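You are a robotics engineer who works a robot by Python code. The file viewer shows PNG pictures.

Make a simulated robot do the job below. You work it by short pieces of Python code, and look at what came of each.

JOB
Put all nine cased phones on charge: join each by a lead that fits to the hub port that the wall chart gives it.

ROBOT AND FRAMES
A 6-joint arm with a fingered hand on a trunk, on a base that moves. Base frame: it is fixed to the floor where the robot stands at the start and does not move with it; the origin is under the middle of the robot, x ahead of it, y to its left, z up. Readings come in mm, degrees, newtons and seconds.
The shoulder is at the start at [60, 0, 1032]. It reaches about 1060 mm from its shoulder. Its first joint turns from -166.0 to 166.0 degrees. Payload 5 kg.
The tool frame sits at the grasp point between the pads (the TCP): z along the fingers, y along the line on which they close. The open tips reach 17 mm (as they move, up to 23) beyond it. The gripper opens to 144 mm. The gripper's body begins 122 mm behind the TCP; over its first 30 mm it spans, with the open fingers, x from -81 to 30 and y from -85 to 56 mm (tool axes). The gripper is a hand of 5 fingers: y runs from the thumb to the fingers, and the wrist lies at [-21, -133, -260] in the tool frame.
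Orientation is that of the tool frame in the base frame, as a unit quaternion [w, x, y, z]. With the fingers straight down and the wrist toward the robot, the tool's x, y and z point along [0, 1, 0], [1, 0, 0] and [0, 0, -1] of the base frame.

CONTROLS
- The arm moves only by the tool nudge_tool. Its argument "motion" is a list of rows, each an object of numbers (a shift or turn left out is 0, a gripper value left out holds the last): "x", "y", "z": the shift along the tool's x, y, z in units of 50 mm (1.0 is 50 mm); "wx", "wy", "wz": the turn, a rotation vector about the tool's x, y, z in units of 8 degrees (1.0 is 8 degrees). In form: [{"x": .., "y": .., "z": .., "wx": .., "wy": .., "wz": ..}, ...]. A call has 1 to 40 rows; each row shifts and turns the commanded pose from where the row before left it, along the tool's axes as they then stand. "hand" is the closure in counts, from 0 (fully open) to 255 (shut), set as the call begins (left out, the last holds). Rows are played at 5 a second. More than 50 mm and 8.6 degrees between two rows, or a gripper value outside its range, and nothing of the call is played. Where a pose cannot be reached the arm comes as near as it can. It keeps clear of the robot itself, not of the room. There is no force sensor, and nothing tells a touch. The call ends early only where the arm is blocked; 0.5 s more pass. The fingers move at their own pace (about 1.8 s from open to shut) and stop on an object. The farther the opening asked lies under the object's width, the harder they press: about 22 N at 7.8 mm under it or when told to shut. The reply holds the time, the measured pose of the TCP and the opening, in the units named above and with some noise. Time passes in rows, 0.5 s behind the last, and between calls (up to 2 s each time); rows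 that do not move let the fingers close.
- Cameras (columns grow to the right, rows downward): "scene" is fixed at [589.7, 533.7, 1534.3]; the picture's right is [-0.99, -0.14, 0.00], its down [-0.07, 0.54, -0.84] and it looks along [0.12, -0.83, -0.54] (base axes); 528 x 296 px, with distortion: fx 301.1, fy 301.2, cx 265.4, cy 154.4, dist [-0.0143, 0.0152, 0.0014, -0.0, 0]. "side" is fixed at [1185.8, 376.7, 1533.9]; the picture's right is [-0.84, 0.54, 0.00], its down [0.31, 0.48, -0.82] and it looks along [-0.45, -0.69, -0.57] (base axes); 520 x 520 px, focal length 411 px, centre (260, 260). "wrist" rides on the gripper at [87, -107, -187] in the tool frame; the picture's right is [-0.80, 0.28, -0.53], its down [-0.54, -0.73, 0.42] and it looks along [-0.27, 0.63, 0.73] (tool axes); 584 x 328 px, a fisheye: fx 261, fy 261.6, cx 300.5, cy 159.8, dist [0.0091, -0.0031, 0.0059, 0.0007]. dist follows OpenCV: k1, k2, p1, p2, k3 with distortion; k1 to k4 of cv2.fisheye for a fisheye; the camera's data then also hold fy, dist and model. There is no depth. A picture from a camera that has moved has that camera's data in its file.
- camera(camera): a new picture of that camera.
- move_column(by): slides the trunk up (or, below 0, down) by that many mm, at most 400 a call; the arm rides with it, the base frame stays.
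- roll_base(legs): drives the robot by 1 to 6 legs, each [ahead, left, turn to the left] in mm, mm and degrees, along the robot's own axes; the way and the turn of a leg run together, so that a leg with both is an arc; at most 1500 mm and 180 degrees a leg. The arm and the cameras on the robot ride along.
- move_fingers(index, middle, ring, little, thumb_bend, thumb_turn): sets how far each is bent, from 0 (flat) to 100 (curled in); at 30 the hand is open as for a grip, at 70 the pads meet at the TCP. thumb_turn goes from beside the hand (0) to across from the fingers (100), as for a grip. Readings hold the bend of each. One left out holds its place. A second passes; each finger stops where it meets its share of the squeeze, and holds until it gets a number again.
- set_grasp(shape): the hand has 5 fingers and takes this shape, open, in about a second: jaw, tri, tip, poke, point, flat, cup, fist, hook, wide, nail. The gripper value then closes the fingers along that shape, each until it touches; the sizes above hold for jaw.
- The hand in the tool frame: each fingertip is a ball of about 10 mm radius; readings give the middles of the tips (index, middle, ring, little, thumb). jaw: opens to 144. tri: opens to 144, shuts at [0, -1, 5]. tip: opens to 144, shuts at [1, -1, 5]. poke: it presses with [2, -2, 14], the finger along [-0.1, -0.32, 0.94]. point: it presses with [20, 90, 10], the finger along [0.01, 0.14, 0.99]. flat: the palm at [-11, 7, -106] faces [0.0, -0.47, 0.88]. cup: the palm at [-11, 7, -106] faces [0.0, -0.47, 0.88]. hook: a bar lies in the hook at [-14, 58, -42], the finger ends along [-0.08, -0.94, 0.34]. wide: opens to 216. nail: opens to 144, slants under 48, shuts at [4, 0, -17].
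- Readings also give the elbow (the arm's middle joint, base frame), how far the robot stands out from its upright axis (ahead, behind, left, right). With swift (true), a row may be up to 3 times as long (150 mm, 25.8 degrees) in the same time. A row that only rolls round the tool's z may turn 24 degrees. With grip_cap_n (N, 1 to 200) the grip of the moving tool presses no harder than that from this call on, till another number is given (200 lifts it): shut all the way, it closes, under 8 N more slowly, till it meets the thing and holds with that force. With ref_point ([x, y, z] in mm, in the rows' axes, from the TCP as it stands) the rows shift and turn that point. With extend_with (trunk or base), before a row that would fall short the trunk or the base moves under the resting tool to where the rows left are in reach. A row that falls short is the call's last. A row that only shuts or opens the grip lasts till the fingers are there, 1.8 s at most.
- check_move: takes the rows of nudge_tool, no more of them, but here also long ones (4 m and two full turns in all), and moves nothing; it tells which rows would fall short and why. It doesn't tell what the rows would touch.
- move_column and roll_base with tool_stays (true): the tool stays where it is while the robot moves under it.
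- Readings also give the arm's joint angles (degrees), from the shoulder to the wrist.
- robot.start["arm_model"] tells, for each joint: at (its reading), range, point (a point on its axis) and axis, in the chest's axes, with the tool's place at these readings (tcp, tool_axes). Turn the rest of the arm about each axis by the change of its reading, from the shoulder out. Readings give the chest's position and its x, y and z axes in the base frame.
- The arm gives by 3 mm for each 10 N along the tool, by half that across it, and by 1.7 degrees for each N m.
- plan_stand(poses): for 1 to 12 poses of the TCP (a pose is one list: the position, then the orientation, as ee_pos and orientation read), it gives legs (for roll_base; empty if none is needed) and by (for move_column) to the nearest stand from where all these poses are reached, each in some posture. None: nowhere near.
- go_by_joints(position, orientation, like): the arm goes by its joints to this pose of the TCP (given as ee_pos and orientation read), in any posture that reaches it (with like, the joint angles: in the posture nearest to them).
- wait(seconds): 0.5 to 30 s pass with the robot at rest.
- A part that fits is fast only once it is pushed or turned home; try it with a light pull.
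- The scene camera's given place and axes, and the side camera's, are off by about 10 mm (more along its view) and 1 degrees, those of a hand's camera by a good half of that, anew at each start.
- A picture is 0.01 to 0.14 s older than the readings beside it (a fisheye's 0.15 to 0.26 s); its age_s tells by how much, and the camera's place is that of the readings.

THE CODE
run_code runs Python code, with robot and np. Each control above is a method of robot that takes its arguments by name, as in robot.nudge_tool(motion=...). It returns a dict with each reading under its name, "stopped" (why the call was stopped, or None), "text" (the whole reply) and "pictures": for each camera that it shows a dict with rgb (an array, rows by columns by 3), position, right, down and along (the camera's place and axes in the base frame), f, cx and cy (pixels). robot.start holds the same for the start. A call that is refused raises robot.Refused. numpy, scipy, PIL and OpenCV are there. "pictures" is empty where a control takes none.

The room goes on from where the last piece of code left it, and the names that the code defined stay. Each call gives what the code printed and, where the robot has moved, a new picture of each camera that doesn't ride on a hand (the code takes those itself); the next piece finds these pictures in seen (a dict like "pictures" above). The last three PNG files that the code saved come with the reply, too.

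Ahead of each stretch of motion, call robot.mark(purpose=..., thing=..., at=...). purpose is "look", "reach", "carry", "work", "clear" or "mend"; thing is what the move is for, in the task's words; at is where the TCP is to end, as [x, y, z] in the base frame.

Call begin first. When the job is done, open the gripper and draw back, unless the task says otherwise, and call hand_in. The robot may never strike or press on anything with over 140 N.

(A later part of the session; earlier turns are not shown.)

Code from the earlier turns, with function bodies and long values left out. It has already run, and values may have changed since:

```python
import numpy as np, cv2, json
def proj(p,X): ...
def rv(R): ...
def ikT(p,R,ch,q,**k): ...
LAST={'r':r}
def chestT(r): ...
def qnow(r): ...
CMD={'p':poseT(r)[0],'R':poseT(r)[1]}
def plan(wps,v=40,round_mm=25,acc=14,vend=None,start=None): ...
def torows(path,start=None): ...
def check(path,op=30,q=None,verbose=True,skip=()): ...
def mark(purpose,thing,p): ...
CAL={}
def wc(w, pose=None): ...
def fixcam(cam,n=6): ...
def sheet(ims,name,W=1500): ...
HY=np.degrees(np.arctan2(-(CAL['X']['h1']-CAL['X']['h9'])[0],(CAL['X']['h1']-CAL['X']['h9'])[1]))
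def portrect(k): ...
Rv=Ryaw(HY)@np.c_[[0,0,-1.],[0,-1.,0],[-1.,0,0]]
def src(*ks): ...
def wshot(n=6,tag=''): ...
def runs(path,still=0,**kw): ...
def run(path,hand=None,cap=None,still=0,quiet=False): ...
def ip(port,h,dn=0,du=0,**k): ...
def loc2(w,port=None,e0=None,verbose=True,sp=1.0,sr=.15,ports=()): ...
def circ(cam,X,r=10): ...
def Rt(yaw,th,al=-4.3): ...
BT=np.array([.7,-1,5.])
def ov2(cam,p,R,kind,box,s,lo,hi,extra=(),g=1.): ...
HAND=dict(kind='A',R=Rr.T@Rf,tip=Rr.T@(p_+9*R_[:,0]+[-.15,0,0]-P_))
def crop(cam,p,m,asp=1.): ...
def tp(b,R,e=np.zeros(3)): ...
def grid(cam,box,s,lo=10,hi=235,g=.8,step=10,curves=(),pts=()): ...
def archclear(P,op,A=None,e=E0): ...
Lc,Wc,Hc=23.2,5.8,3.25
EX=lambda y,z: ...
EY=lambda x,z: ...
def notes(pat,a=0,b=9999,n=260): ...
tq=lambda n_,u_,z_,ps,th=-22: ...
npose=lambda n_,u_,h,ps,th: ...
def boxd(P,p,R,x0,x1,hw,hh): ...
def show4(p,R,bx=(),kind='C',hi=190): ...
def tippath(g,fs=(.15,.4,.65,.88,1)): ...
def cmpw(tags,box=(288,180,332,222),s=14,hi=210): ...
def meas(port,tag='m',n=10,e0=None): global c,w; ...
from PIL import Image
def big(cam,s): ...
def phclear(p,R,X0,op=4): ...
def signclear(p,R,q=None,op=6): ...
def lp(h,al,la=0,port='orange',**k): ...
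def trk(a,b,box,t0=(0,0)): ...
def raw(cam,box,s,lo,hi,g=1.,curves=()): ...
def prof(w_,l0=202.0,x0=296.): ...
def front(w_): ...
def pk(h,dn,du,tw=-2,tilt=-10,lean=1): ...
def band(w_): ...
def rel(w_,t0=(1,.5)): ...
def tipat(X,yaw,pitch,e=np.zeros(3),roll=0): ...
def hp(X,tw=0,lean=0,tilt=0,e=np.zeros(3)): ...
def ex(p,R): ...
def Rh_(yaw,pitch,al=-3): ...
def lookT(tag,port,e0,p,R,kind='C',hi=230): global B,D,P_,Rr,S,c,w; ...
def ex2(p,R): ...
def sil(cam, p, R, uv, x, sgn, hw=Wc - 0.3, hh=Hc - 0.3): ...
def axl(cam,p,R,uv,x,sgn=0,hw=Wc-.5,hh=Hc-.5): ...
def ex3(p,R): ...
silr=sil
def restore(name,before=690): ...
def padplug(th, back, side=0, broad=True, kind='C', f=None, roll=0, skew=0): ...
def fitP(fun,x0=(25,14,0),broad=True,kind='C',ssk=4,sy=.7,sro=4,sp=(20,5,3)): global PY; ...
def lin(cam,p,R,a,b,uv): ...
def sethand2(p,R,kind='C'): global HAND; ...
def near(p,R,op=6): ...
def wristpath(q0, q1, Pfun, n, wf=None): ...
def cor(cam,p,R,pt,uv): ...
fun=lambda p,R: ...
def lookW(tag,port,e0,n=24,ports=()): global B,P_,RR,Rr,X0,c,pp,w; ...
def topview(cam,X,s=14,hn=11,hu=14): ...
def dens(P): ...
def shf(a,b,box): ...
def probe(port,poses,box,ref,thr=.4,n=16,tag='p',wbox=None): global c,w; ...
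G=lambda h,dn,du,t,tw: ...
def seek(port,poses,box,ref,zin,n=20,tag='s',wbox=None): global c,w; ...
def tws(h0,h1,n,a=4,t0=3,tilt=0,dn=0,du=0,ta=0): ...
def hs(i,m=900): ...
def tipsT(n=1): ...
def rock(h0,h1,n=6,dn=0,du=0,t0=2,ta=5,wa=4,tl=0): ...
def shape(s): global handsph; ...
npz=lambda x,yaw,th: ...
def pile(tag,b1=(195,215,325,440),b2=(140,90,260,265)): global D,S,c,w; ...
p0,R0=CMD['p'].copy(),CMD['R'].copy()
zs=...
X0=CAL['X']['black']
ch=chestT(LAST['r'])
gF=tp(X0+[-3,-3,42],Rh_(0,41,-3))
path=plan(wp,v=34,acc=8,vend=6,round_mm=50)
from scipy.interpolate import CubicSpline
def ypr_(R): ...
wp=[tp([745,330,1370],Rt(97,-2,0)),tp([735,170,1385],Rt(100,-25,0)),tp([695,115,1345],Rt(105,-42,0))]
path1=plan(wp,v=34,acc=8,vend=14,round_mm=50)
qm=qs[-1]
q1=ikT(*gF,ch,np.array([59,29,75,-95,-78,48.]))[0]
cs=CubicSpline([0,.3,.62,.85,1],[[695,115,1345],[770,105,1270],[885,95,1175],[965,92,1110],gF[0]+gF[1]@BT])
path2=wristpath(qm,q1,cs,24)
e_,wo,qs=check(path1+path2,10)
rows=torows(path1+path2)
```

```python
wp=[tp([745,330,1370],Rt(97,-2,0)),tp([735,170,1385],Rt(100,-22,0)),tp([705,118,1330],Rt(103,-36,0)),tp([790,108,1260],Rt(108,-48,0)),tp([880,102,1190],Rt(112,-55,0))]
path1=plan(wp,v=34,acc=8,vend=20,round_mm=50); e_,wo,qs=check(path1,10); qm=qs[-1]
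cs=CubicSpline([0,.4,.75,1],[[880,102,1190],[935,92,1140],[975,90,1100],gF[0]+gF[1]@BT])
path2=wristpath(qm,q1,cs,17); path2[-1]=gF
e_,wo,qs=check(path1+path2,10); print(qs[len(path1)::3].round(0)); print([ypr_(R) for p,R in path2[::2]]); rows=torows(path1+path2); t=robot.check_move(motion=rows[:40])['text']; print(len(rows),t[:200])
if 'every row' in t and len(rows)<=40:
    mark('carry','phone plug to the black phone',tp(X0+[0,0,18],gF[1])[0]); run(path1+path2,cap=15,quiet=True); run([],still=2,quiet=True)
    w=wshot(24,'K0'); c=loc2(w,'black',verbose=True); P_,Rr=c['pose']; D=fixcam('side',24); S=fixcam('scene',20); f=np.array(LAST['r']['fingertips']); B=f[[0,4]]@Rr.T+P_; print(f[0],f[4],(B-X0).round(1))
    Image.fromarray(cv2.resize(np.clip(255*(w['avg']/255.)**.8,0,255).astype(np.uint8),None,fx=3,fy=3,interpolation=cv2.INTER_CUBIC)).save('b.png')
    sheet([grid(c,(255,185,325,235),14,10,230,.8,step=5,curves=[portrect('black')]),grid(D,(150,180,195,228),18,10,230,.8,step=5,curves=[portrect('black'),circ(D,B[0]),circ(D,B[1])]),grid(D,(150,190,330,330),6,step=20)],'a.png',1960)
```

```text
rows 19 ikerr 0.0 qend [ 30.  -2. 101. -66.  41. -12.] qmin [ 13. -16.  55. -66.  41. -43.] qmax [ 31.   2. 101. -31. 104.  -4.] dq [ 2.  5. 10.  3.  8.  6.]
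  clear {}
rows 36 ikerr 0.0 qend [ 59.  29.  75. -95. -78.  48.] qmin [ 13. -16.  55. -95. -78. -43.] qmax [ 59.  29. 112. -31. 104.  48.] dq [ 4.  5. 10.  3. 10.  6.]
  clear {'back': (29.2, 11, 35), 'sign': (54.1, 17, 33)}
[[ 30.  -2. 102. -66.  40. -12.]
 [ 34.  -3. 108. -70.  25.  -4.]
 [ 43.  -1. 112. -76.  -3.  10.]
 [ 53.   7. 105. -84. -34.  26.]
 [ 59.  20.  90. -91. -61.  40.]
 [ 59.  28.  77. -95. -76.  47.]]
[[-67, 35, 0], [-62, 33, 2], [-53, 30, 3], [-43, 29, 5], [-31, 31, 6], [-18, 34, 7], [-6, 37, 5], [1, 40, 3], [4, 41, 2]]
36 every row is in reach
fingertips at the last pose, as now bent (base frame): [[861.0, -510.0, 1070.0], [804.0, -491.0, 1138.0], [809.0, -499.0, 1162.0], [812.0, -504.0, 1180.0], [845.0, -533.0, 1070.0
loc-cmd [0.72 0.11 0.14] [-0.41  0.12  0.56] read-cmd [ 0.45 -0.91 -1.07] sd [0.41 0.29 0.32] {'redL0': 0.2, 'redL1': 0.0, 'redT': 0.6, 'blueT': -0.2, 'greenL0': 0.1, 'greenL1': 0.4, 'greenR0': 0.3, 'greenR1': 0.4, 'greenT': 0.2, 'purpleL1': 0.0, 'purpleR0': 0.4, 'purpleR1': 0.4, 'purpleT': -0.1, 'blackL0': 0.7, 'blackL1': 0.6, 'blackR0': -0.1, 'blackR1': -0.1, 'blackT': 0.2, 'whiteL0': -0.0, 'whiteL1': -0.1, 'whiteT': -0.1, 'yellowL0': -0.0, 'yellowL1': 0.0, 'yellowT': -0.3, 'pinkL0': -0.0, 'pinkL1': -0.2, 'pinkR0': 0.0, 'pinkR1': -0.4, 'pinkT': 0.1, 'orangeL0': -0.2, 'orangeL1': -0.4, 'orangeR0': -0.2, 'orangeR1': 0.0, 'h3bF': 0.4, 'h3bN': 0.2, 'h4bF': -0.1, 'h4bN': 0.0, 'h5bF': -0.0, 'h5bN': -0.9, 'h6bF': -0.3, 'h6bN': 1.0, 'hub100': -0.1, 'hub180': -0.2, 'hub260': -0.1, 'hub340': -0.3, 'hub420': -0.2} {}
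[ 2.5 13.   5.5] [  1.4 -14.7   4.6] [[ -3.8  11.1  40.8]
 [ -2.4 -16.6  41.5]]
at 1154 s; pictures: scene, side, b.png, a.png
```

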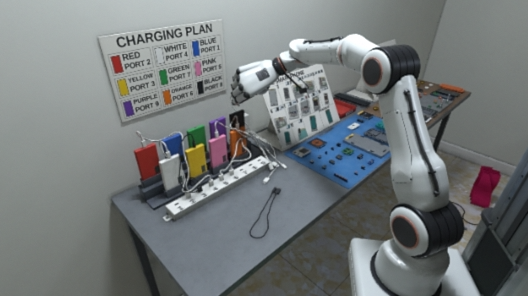

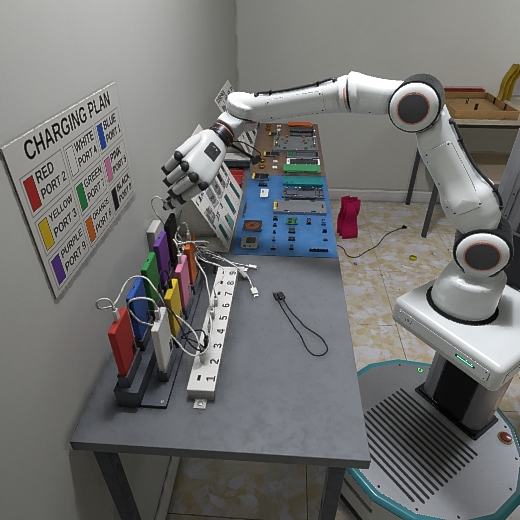

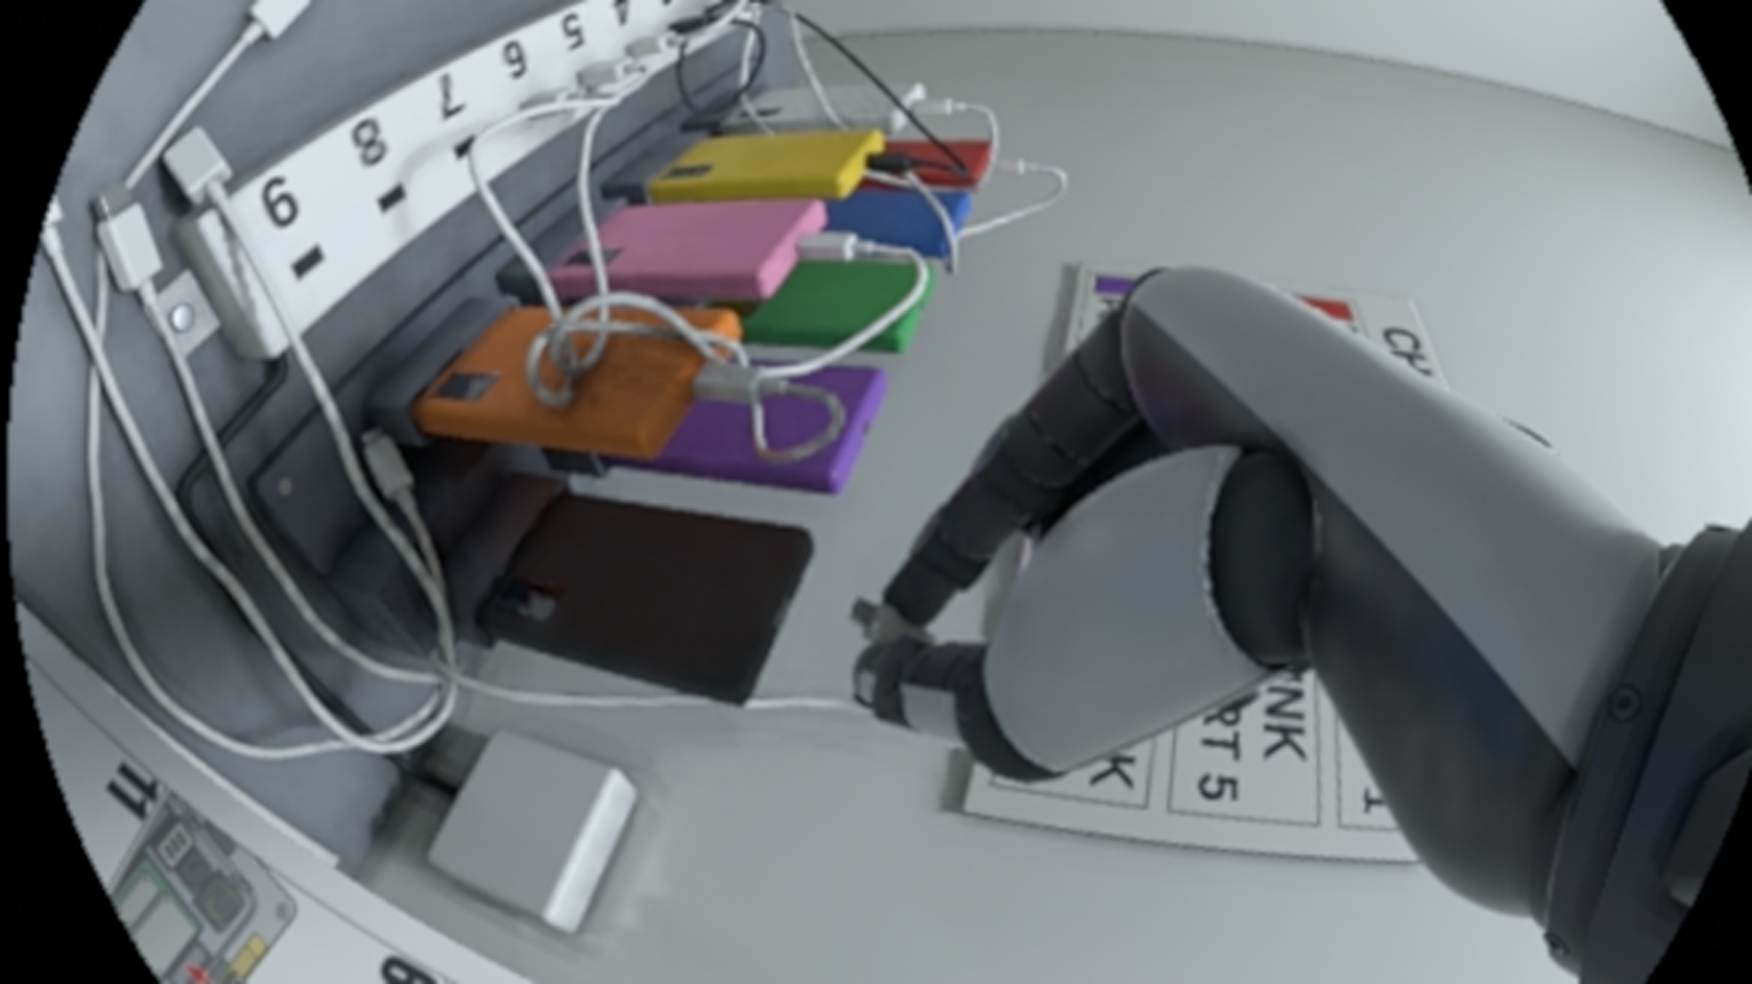

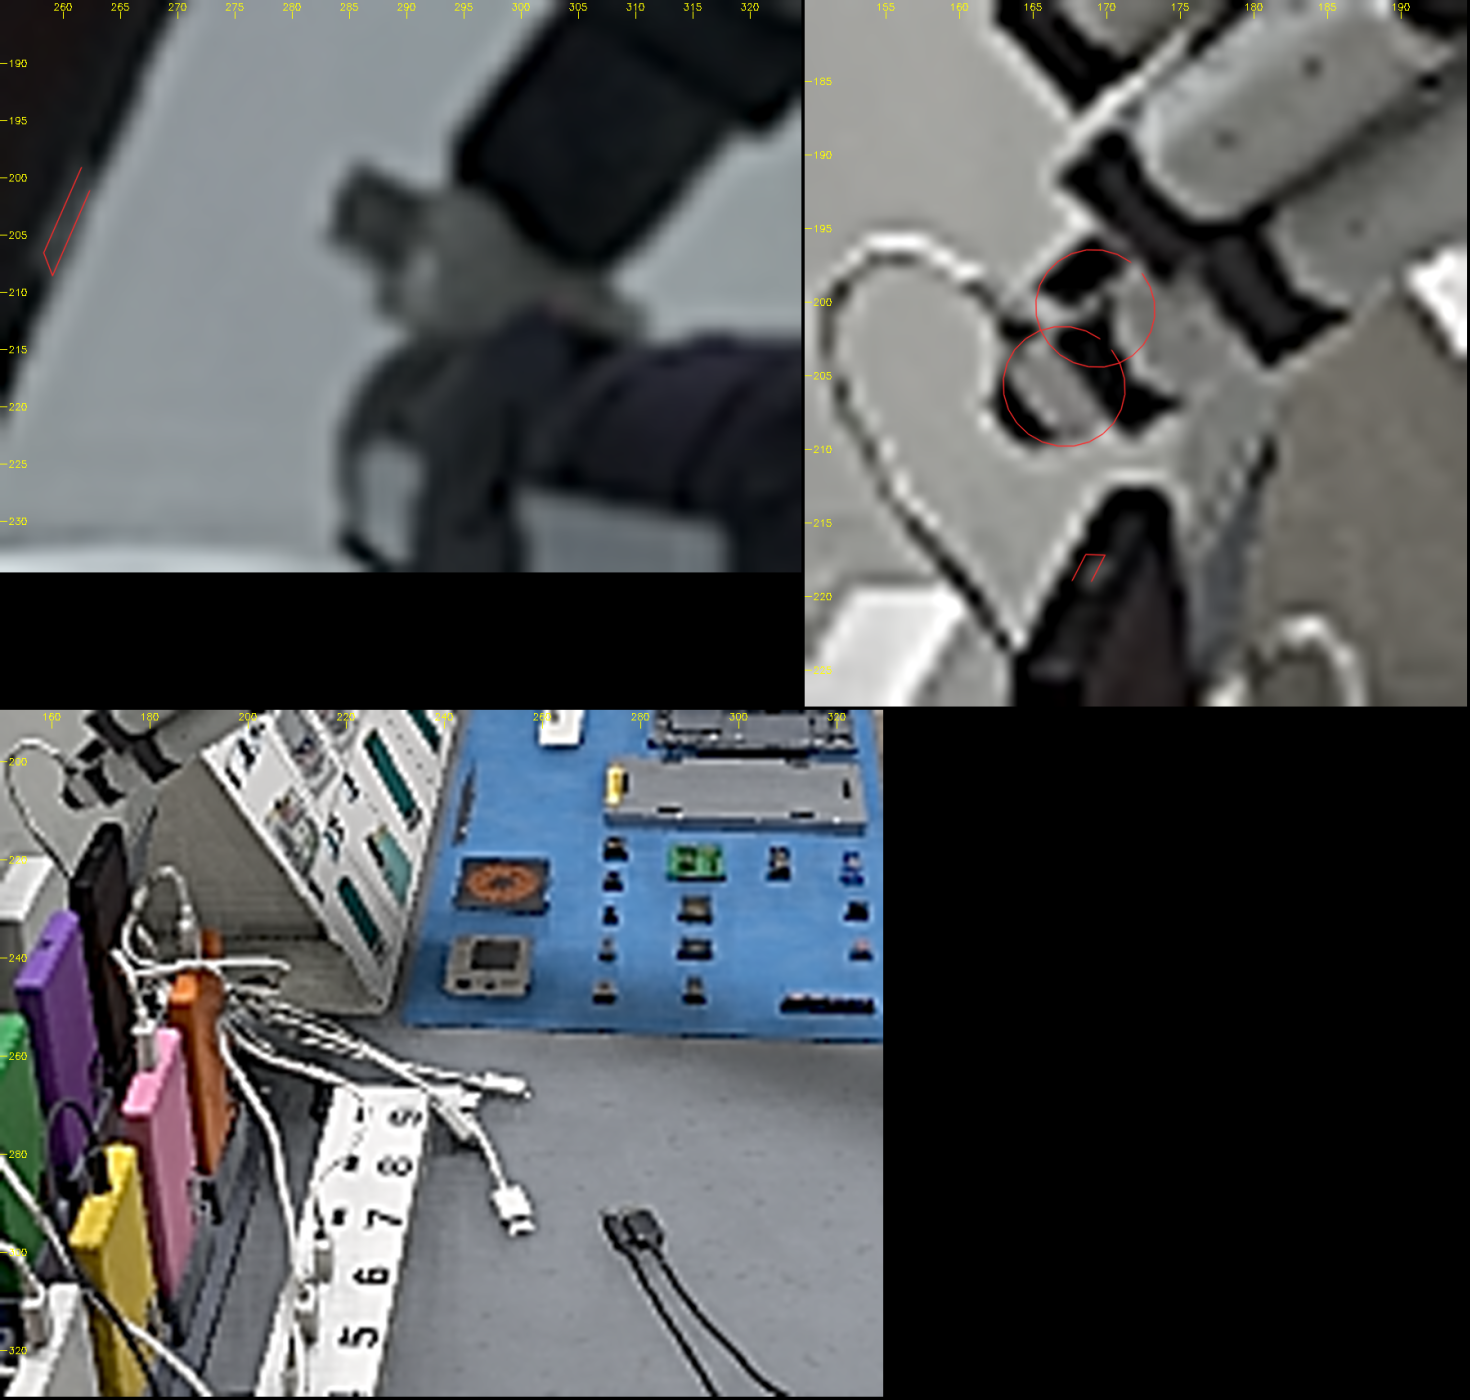

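```python
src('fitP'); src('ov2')
fun=lambda p,R:np.r_[[silr(c,p,R,(287.3,198.8),5.5,-1,3.9,1.1)/.4,silr(c,p,R,(291.5,200.8),1.5,-1,3.9,1.1)/.5,silr(c,p,R,(284,205.9),5.5,1,3.9,1.1)/.4,silr(c,p,R,(287,207.6),2,1,3.9,1.1)/.5,
   silr(c,p,R,(296,201),-2,-1)/.6,silr(c,p,R,(290,213.6),-2,1)/.6,silr(c,p,R,(308,208.4),-20,-1)/1.,axl(c,p,R,(284.2,202),6.5,-1,2,1)/.6,axl(c,p,R,(311,212),-Lc,1)/1.]]
pp,RR=fitP(fun,x0=(5,11.5,0),broad=False,ssk=4,sro=6,sp=(15,3,1.5)); print('tip',(pp+6.5*RR[:,0]-X0).round(1),'rot',np.degrees(rv(RR@Rv.T)).round(1))
sheet([ov2(c,pp,RR,'C',(276,192,320,222),20,10,200,g=.8),ov2(D,pp,RR,'C',(152,190,184,222),16,10,230,[portrect('black')],g=.8),ov2(S,pp,RR,'C',crop(S,pp,12),18,10,230,[portrect('black')],g=.8)],'a.png',1960)
```

```text
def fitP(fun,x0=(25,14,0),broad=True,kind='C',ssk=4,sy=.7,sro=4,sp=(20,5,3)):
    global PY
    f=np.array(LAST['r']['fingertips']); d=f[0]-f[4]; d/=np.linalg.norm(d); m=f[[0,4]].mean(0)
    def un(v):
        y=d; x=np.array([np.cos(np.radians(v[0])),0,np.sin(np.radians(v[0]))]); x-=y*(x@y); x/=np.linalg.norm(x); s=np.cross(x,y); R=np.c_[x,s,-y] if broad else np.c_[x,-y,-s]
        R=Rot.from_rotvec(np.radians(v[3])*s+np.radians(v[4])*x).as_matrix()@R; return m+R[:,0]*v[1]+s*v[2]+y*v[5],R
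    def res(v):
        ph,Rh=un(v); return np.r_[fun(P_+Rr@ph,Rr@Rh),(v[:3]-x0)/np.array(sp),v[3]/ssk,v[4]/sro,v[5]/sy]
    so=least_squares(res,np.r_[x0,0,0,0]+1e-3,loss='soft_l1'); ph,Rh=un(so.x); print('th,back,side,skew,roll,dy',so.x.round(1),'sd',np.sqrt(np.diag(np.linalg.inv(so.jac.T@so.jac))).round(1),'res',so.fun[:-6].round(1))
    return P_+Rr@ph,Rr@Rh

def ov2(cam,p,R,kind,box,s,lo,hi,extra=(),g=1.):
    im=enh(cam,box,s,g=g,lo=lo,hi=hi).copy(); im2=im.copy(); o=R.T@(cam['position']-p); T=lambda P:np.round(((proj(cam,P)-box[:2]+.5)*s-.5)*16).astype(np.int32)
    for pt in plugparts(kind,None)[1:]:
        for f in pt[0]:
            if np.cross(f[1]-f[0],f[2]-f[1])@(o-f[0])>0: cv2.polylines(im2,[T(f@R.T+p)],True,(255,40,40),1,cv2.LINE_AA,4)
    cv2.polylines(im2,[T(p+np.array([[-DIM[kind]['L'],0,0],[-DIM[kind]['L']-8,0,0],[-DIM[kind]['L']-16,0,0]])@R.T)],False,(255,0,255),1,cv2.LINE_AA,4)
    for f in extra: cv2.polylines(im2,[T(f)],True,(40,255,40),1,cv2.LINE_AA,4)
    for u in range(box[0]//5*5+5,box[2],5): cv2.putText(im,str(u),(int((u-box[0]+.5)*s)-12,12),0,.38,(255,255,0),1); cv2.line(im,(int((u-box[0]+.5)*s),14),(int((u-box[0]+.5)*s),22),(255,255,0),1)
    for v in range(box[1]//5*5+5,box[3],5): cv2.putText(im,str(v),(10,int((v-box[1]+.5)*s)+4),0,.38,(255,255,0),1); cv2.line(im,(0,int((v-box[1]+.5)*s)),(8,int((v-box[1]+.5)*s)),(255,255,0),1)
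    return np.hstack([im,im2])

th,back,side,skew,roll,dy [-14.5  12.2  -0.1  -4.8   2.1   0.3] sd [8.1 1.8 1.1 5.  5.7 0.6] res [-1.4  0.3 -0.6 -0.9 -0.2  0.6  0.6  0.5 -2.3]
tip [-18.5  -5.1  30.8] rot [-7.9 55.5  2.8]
at 1154 s; pictures: a.png
```

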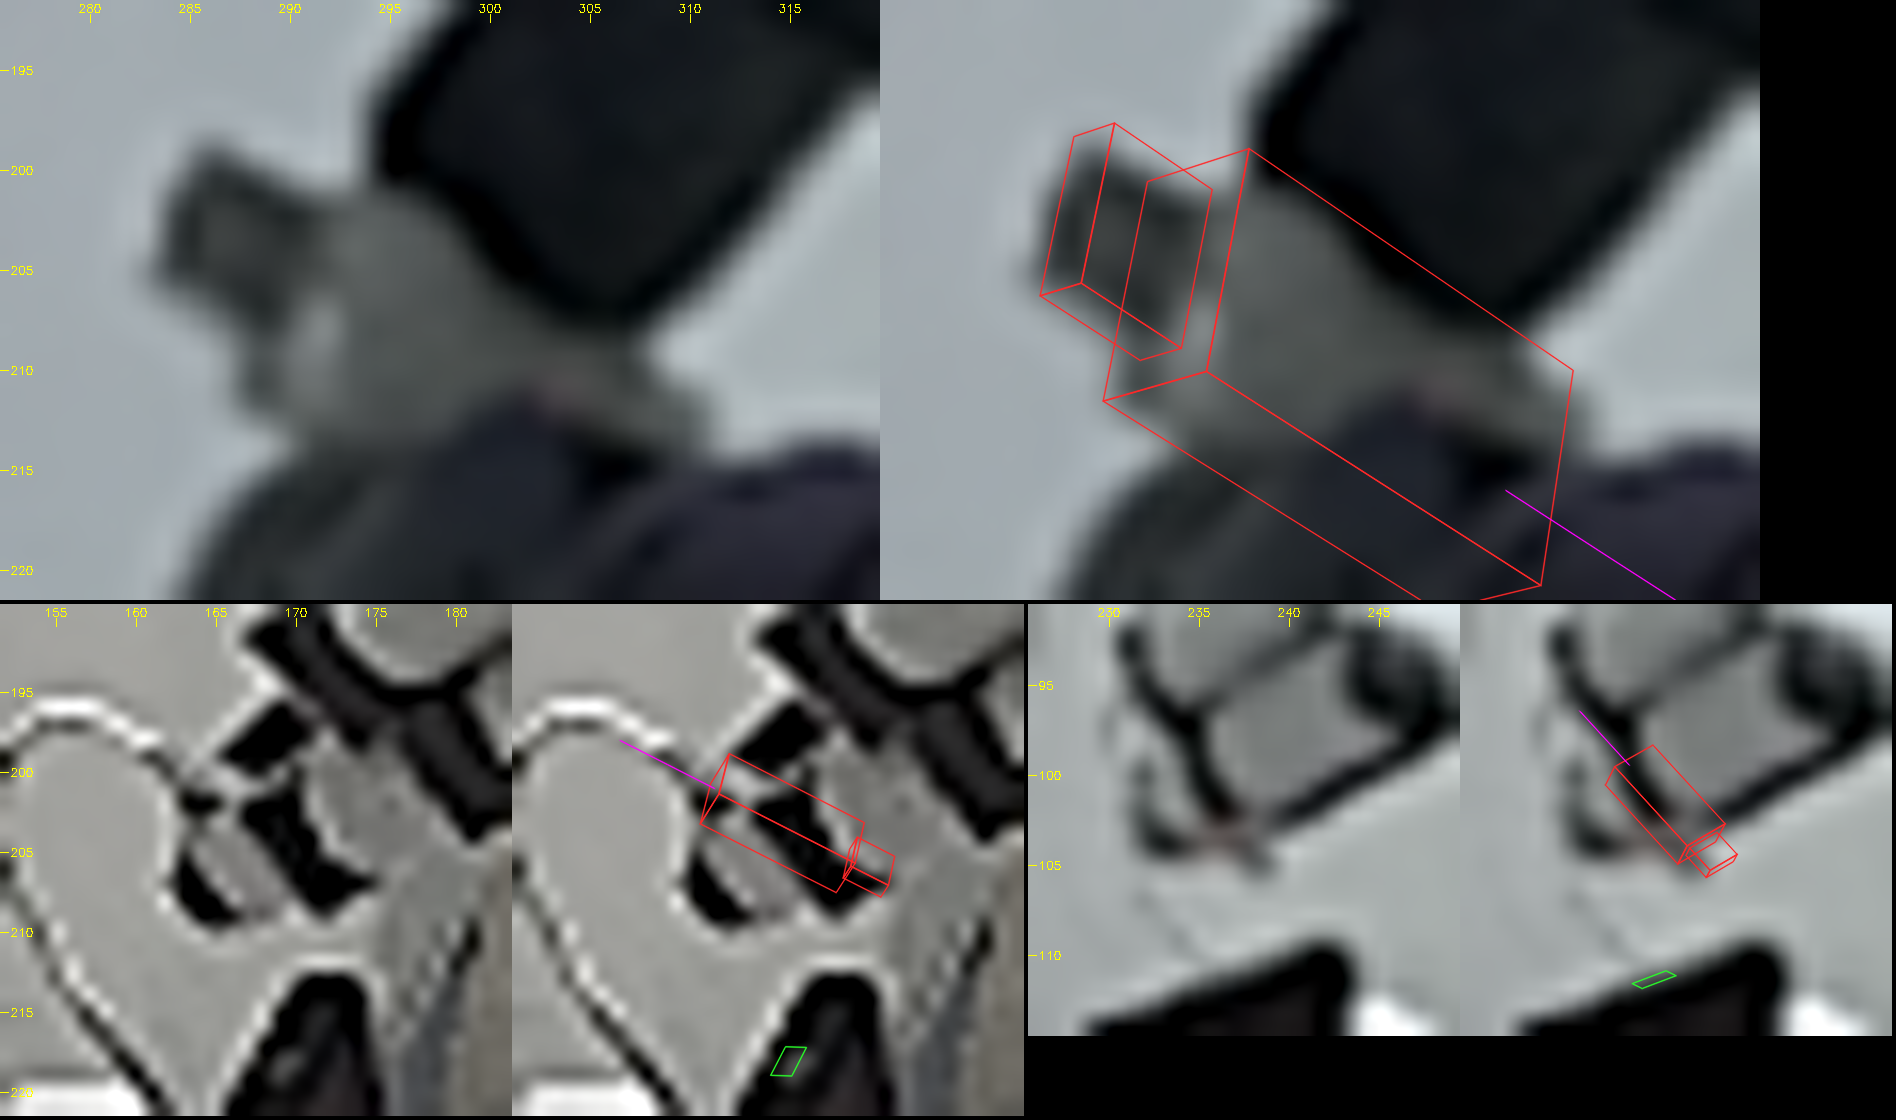

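```python
f=np.array(LAST['r']['fingertips']); BMt=f[[0,4]].mean(0); ERR=np.array([.6,0,.3])
def pb(dn,du,z,pitch,yaw=0,al=-2): R=Rh_(yaw+HY,pitch,al); return X0+[dn,du,z]-ERR-R@BMt,R
path=[pb(4,-2,38,40),pb(18,0,30,38),pb(26,2,20,37),pb(26,2,12,36),pb(25,2,8.6,36)]
arc=[pb(8.3+18.6*np.sin(np.radians(a)),2,-5.2+.9*(1-a/48)+18.6*np.cos(np.radians(a)),36+14*(1-a/48)) for a in(47,41,34,27,20,13,7,2,-1,-1.5)]
check(path+arc,10); print([near(*g,op=10) for g in(path[-1],arc[0],arc[4],arc[-1])])
mark('mend','black phone\'s plug, turned upright against the phone\'s back edge',arc[-1][0]); run(path,cap=9,quiet=True); wa=wshot(8,'K1a'); run(arc,still=1,quiet=True); wb=wshot(8,'K1b')
run([pb(8.6,2,17,50),pb(8,1.5,23,50),pb(4,.5,25.5,50),pb(.5,0,24.5,50),pb(0,0,23.6,50)],cap=16,still=1,quiet=True)
w=wshot(24,'K2'); c=loc2(w,'black',e0=ERR,verbose=False); P_,Rr=c['pose']; D=fixcam('side',30); S=fixcam('scene',30); f=np.array(LAST['r']['fingertips']); B=f[[0,4]]@Rr.T+P_; print(c['err'].round(2),f[0],f[4],(B-X0).round(1))
pp=B.mean(0)-[0,0,12.1]; RR=Rv
sheet([grid(wc(wa),(265,190,320,228),12,10,200,.8,step=5),grid(wc(wb),(265,190,320,228),12,10,200,.8,step=5),ov2(c,pp,RR,'C',(268,196,316,226),20,5,170,[portrect('black')],g=.7),ov2(D,pp,RR,'C',(156,194,182,224),17,10,230,[portrect('black')],g=.8),ov2(S,pp,RR,'C',crop(S,pp,12),18,10,230,[portrect('black')],g=.8)],'a.png',1960)
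```

```text
rows 15 ikerr 0.0 qend [  57.   36.   65. -102.  -81.   63.] qmin [  57.   29.   65. -102.  -81.   36.] qmax [ 59.  36.  79. -91. -70.  63.] dq [0. 2. 2. 2. 2. 4.]
  clear {'wall': (46.3, 11, 2), 'front': (64.0, 3, 5), 'back': (0.3, 11, 5), 'sign': (32.4, 72, 5), 'sock': (34.4, 11, 4)}
[{'black': (4.6, 12)}, {'black': (2.9, 12)}, {'black': (3.2, 11)}, {'black': (3.0, 11)}]
[0.29 0.48 0.65] [2.9 9.7 5. ] [  0.9 -12.9   2.8] [[ -1.4  11.   23.6]
 [ -0.7 -11.6  26.1]]
at 1160 s; pictures: scene, side, a.png
```

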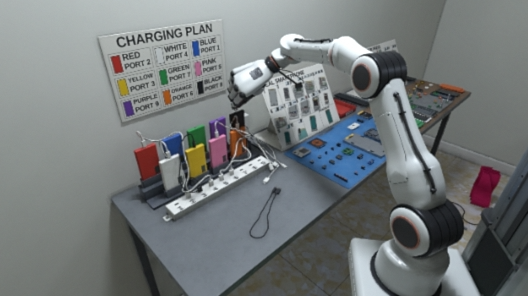

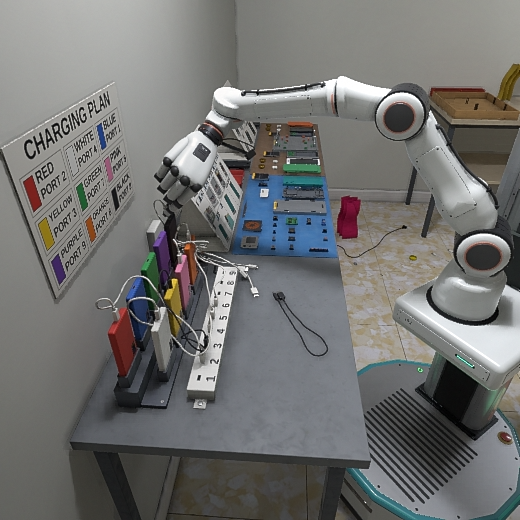

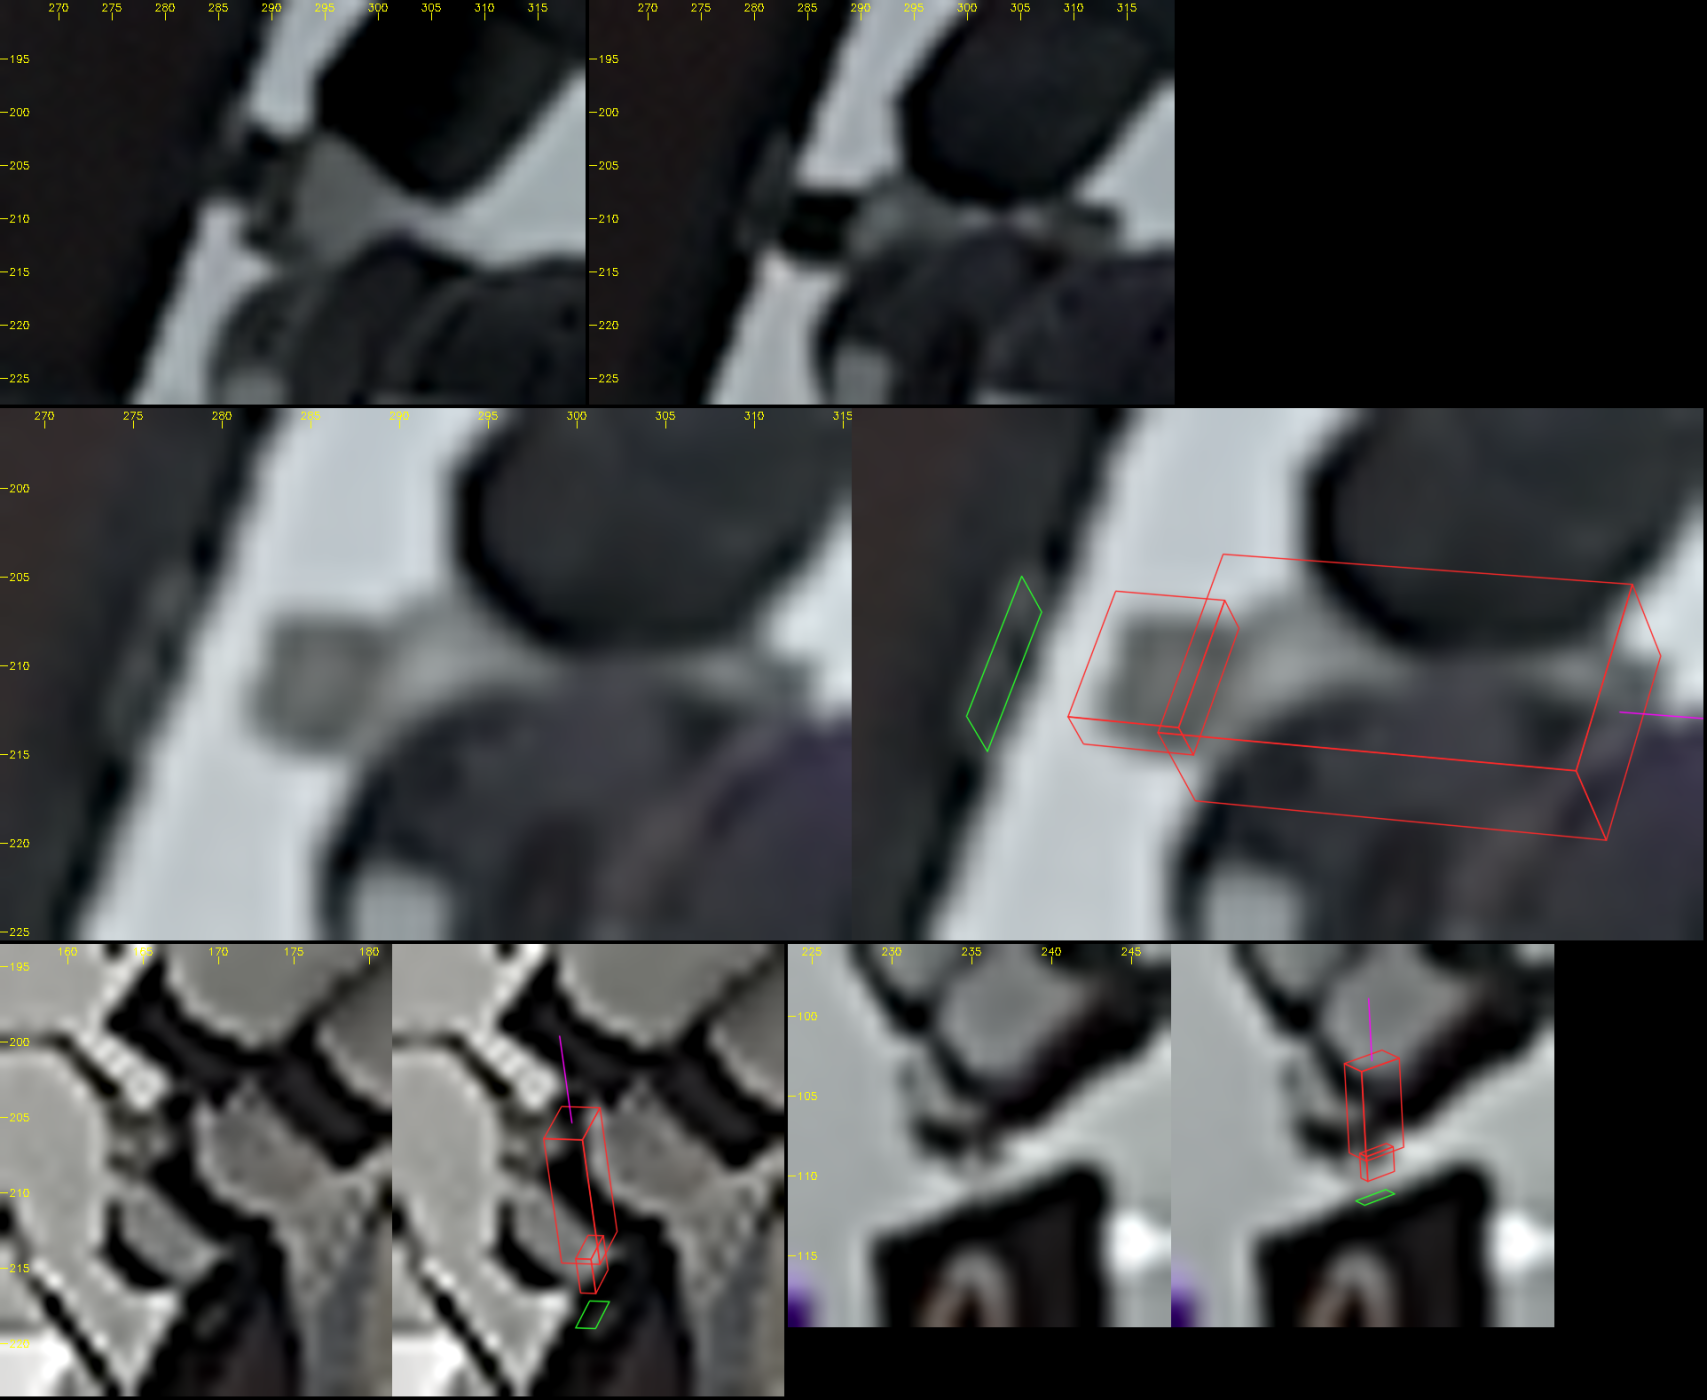

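```python
def lin_(cam,p,R,uv,a=(0,0,0),b=(-30,0,0)):
    A,B_=proj(cam,p+np.array([a,b],float)@R.T); t=(B_-A)/np.hypot(*(B_-A)); dd=np.array(uv)-A; return t[0]*dd[1]-t[1]*dd[0]
fun=lambda p,R:np.r_[[silr(c,p,R,(283.5,207.3),5.5,-1,3.9,1.1)/.4,silr(c,p,R,(288,207.6),1.5,-1,3.9,1.1)/.4,silr(c,p,R,(284,215.0),4.5,1,3.9,1.1)/.4,silr(c,p,R,(287,215.2),2,1,3.9,1.1)/.5,
   silr(c,p,R,(292.5,206.4),-2,-1)/.6,silr(c,p,R,(311.5,209.2),-21,-1)/.6,axl(c,p,R,(282,210.5),6.5,-1,1,1)/.5,axl(c,p,R,(313.7,211),-Lc,1,3,3)/.8,lin_(D,p,R,(162,200.3))/.7,lin_(D,p,R,(165,203))/.7]]
ims=[]
for br,sro in((True,5),(True,40),(False,40)):
    pp,RR=fitP(fun,x0=(20,12,0),broad=br,ssk=5,sro=sro,sp=(20,3,2.5)); print('tip',(pp+6.5*RR[:,0]-X0).round(1),'ax',RR[:,0].round(2),'y',RR[:,1].round(2))
    ims+=[ov2(c,pp,RR,'C',(276,198,320,222),20,5,170,g=.7)[:,880:],ov2(D,pp,RR,'C',(156,194,180,220),18,10,230,g=.8)]
    if sro==5: FB=(pp.copy(),RR.copy())
sheet(ims,'a.png',1960)
```

```text
th,back,side,skew,roll,dy [33.1 10.   2.1  0.1  8.2 -0.6] sd [3.9 0.6 1.6 2.7 5.6 0.9] res [ 0.3  1.3  1.1  0.3 -0.4 -0.4  0.3 -0.4 -0.3  1.6]
tip [-3.9 -2.8  8.6] ax [-0.3  -0.11 -0.95] y [ 0.95 -0.14 -0.28]
th,back,side,skew,roll,dy [33.5 10.1  2.5  0.8 14.  -0.5] sd [3.7 0.6 1.5 2.7 6.3 0.9] res [-0.2  0.9  0.4 -0.3 -0.6 -0.4  0.4 -0.4 -0.4  1.6]
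tip [-3.4 -2.5  8.4] ax [-0.29 -0.1  -0.95] y [ 0.94 -0.24 -0.26]
th,back,side,skew,roll,dy [33.4 10.1  2.4  0.7 14.8 -0.5] sd [3.7 0.6 1.5 2.7 6.2 0.8] res [-0.3  0.8  0.4 -0.3 -0.6 -0.4  0.4 -0.4 -0.4  1.6]
tip [-3.5 -2.5  8.4] ax [-0.29 -0.1  -0.95] y [-0.22 -0.96  0.17]
at 1160 s; pictures: a.png
```

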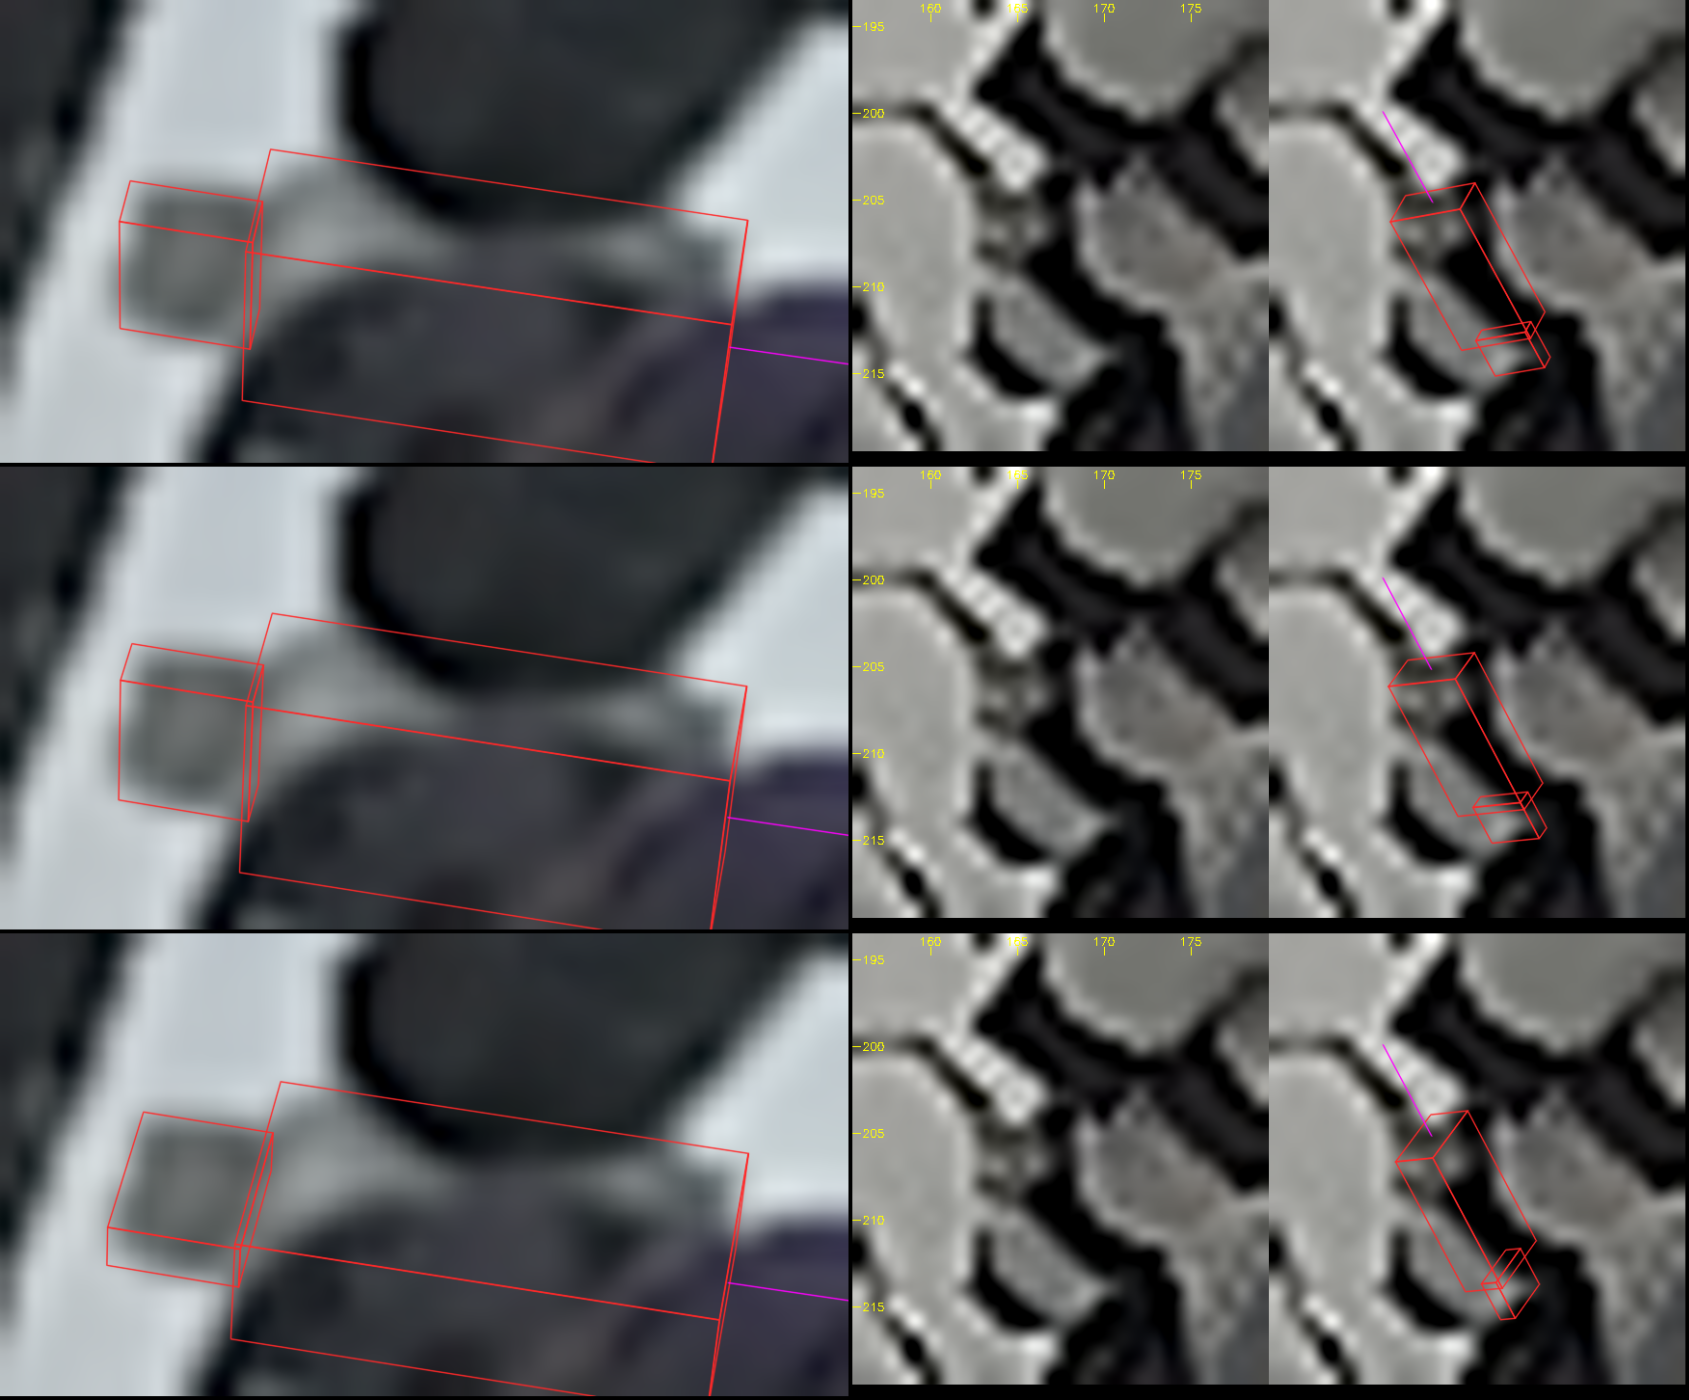

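```python
sethand2(*FB); print(HAND['tip'].round(1)); port='black'
G=lambda h,dn,du,t,tw,ln=0:ip(port,h,dn=dn,du=du,tilt=t,tw=tw,lean=ln)
ERR=np.array([.7,0,.3]); g=G(7,0,.6,10,0); print(ypr_(g[1]))
if ypr_(g[1])[0]>0:
    HAND['R']=HAND['R']@np.diag([1,-1,-1.]); g=G(7,0,.6,10,0); print(ypr_(g[1]))
ch=chestT(LAST['r']); q0=qnow(LAST['r']); q1=ikT(*g,ch,np.array([30,28,77,-70,52,9.]))[0]; a=CMD['p']+CMD['R']@BT; b=g[0]+g[1]@BT
path=wristpath(q0,q1,lambda s:a+(b-a)*s+np.array([-3,-4,20])*np.sin(np.pi*s)**.6,18); path[-1]=g; path=[(CMD['p']+[0,0,5],CMD['R'])]+path
check(path,6); print([near(*p_) for p_ in path[2::3]],near(*G(-6.5,0,0,0,0))); t=robot.check_move(motion=torows(path))['text']; print(t[:150])
if 'every row' in t:
    mark('carry','phone plug to the black phone',G(0,0,0,0,0)[0]); run(path,cap=15,still=2,quiet=True); RV=[]; lookW('K3',port,ERR)
    Image.fromarray(cv2.resize(np.clip(255*(w['avg']/255.)**.7,0,255).astype(np.uint8),None,fx=2.5,fy=2.5,interpolation=cv2.INTER_CUBIC)).save('b.png')
```

```text
[14.4 -4.3 14.5]
[-74, 42, 9]
rows 19 ikerr 0.0 qend [ 30.  23.  88. -85.  42.  26.] qmin [  30.   13.   66. -102.  -82.   26.] qmax [ 58.  34. 101. -85.  42.  64.] dq [ 3.  3.  5.  3. 10.  5.]
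  clear {'wall': (34.2, 21, 18), 'front': (55.6, 11, 18), 'back': (10.3, 11, 18), 'sign': (57.8, 17, 1), 'sock': (58.0, 0, 18)}
[{'black': (17.3, 11)}, {'black': (24.8, 11)}, {}, {}, {'black': (21.7, 11)}, {'black': (13.0, 11)}] {'orangeP': (19.0, 15), 'black': (-1.6, 11)}
every row is in reach
fingertips at the last pose, as now bent (base frame): [[868.0, -527.0, 1053.0], [874.0, -467.0, 1120.0], [864.0, -471.0, 1144.0
K3 err [0.82 0.89 0.05] sd [0.24 0.19 0.29] read [ 0.4 -0.3 -1.5] w 4.8 [2.9 9.7 5. ] [  1.6 -12.4   3.6] balls [[11.7, 2.4, 23.6], [-10.2, -0.8, 22.2]] pitch 42.1 yaw -81.2
tip-socket [0.1  1.43 6.76] lat 0.99 along -1.04 plug rot [9.9 0.1 0.4]
at 1164 s; pictures: scene, side, a.png, b.png
```

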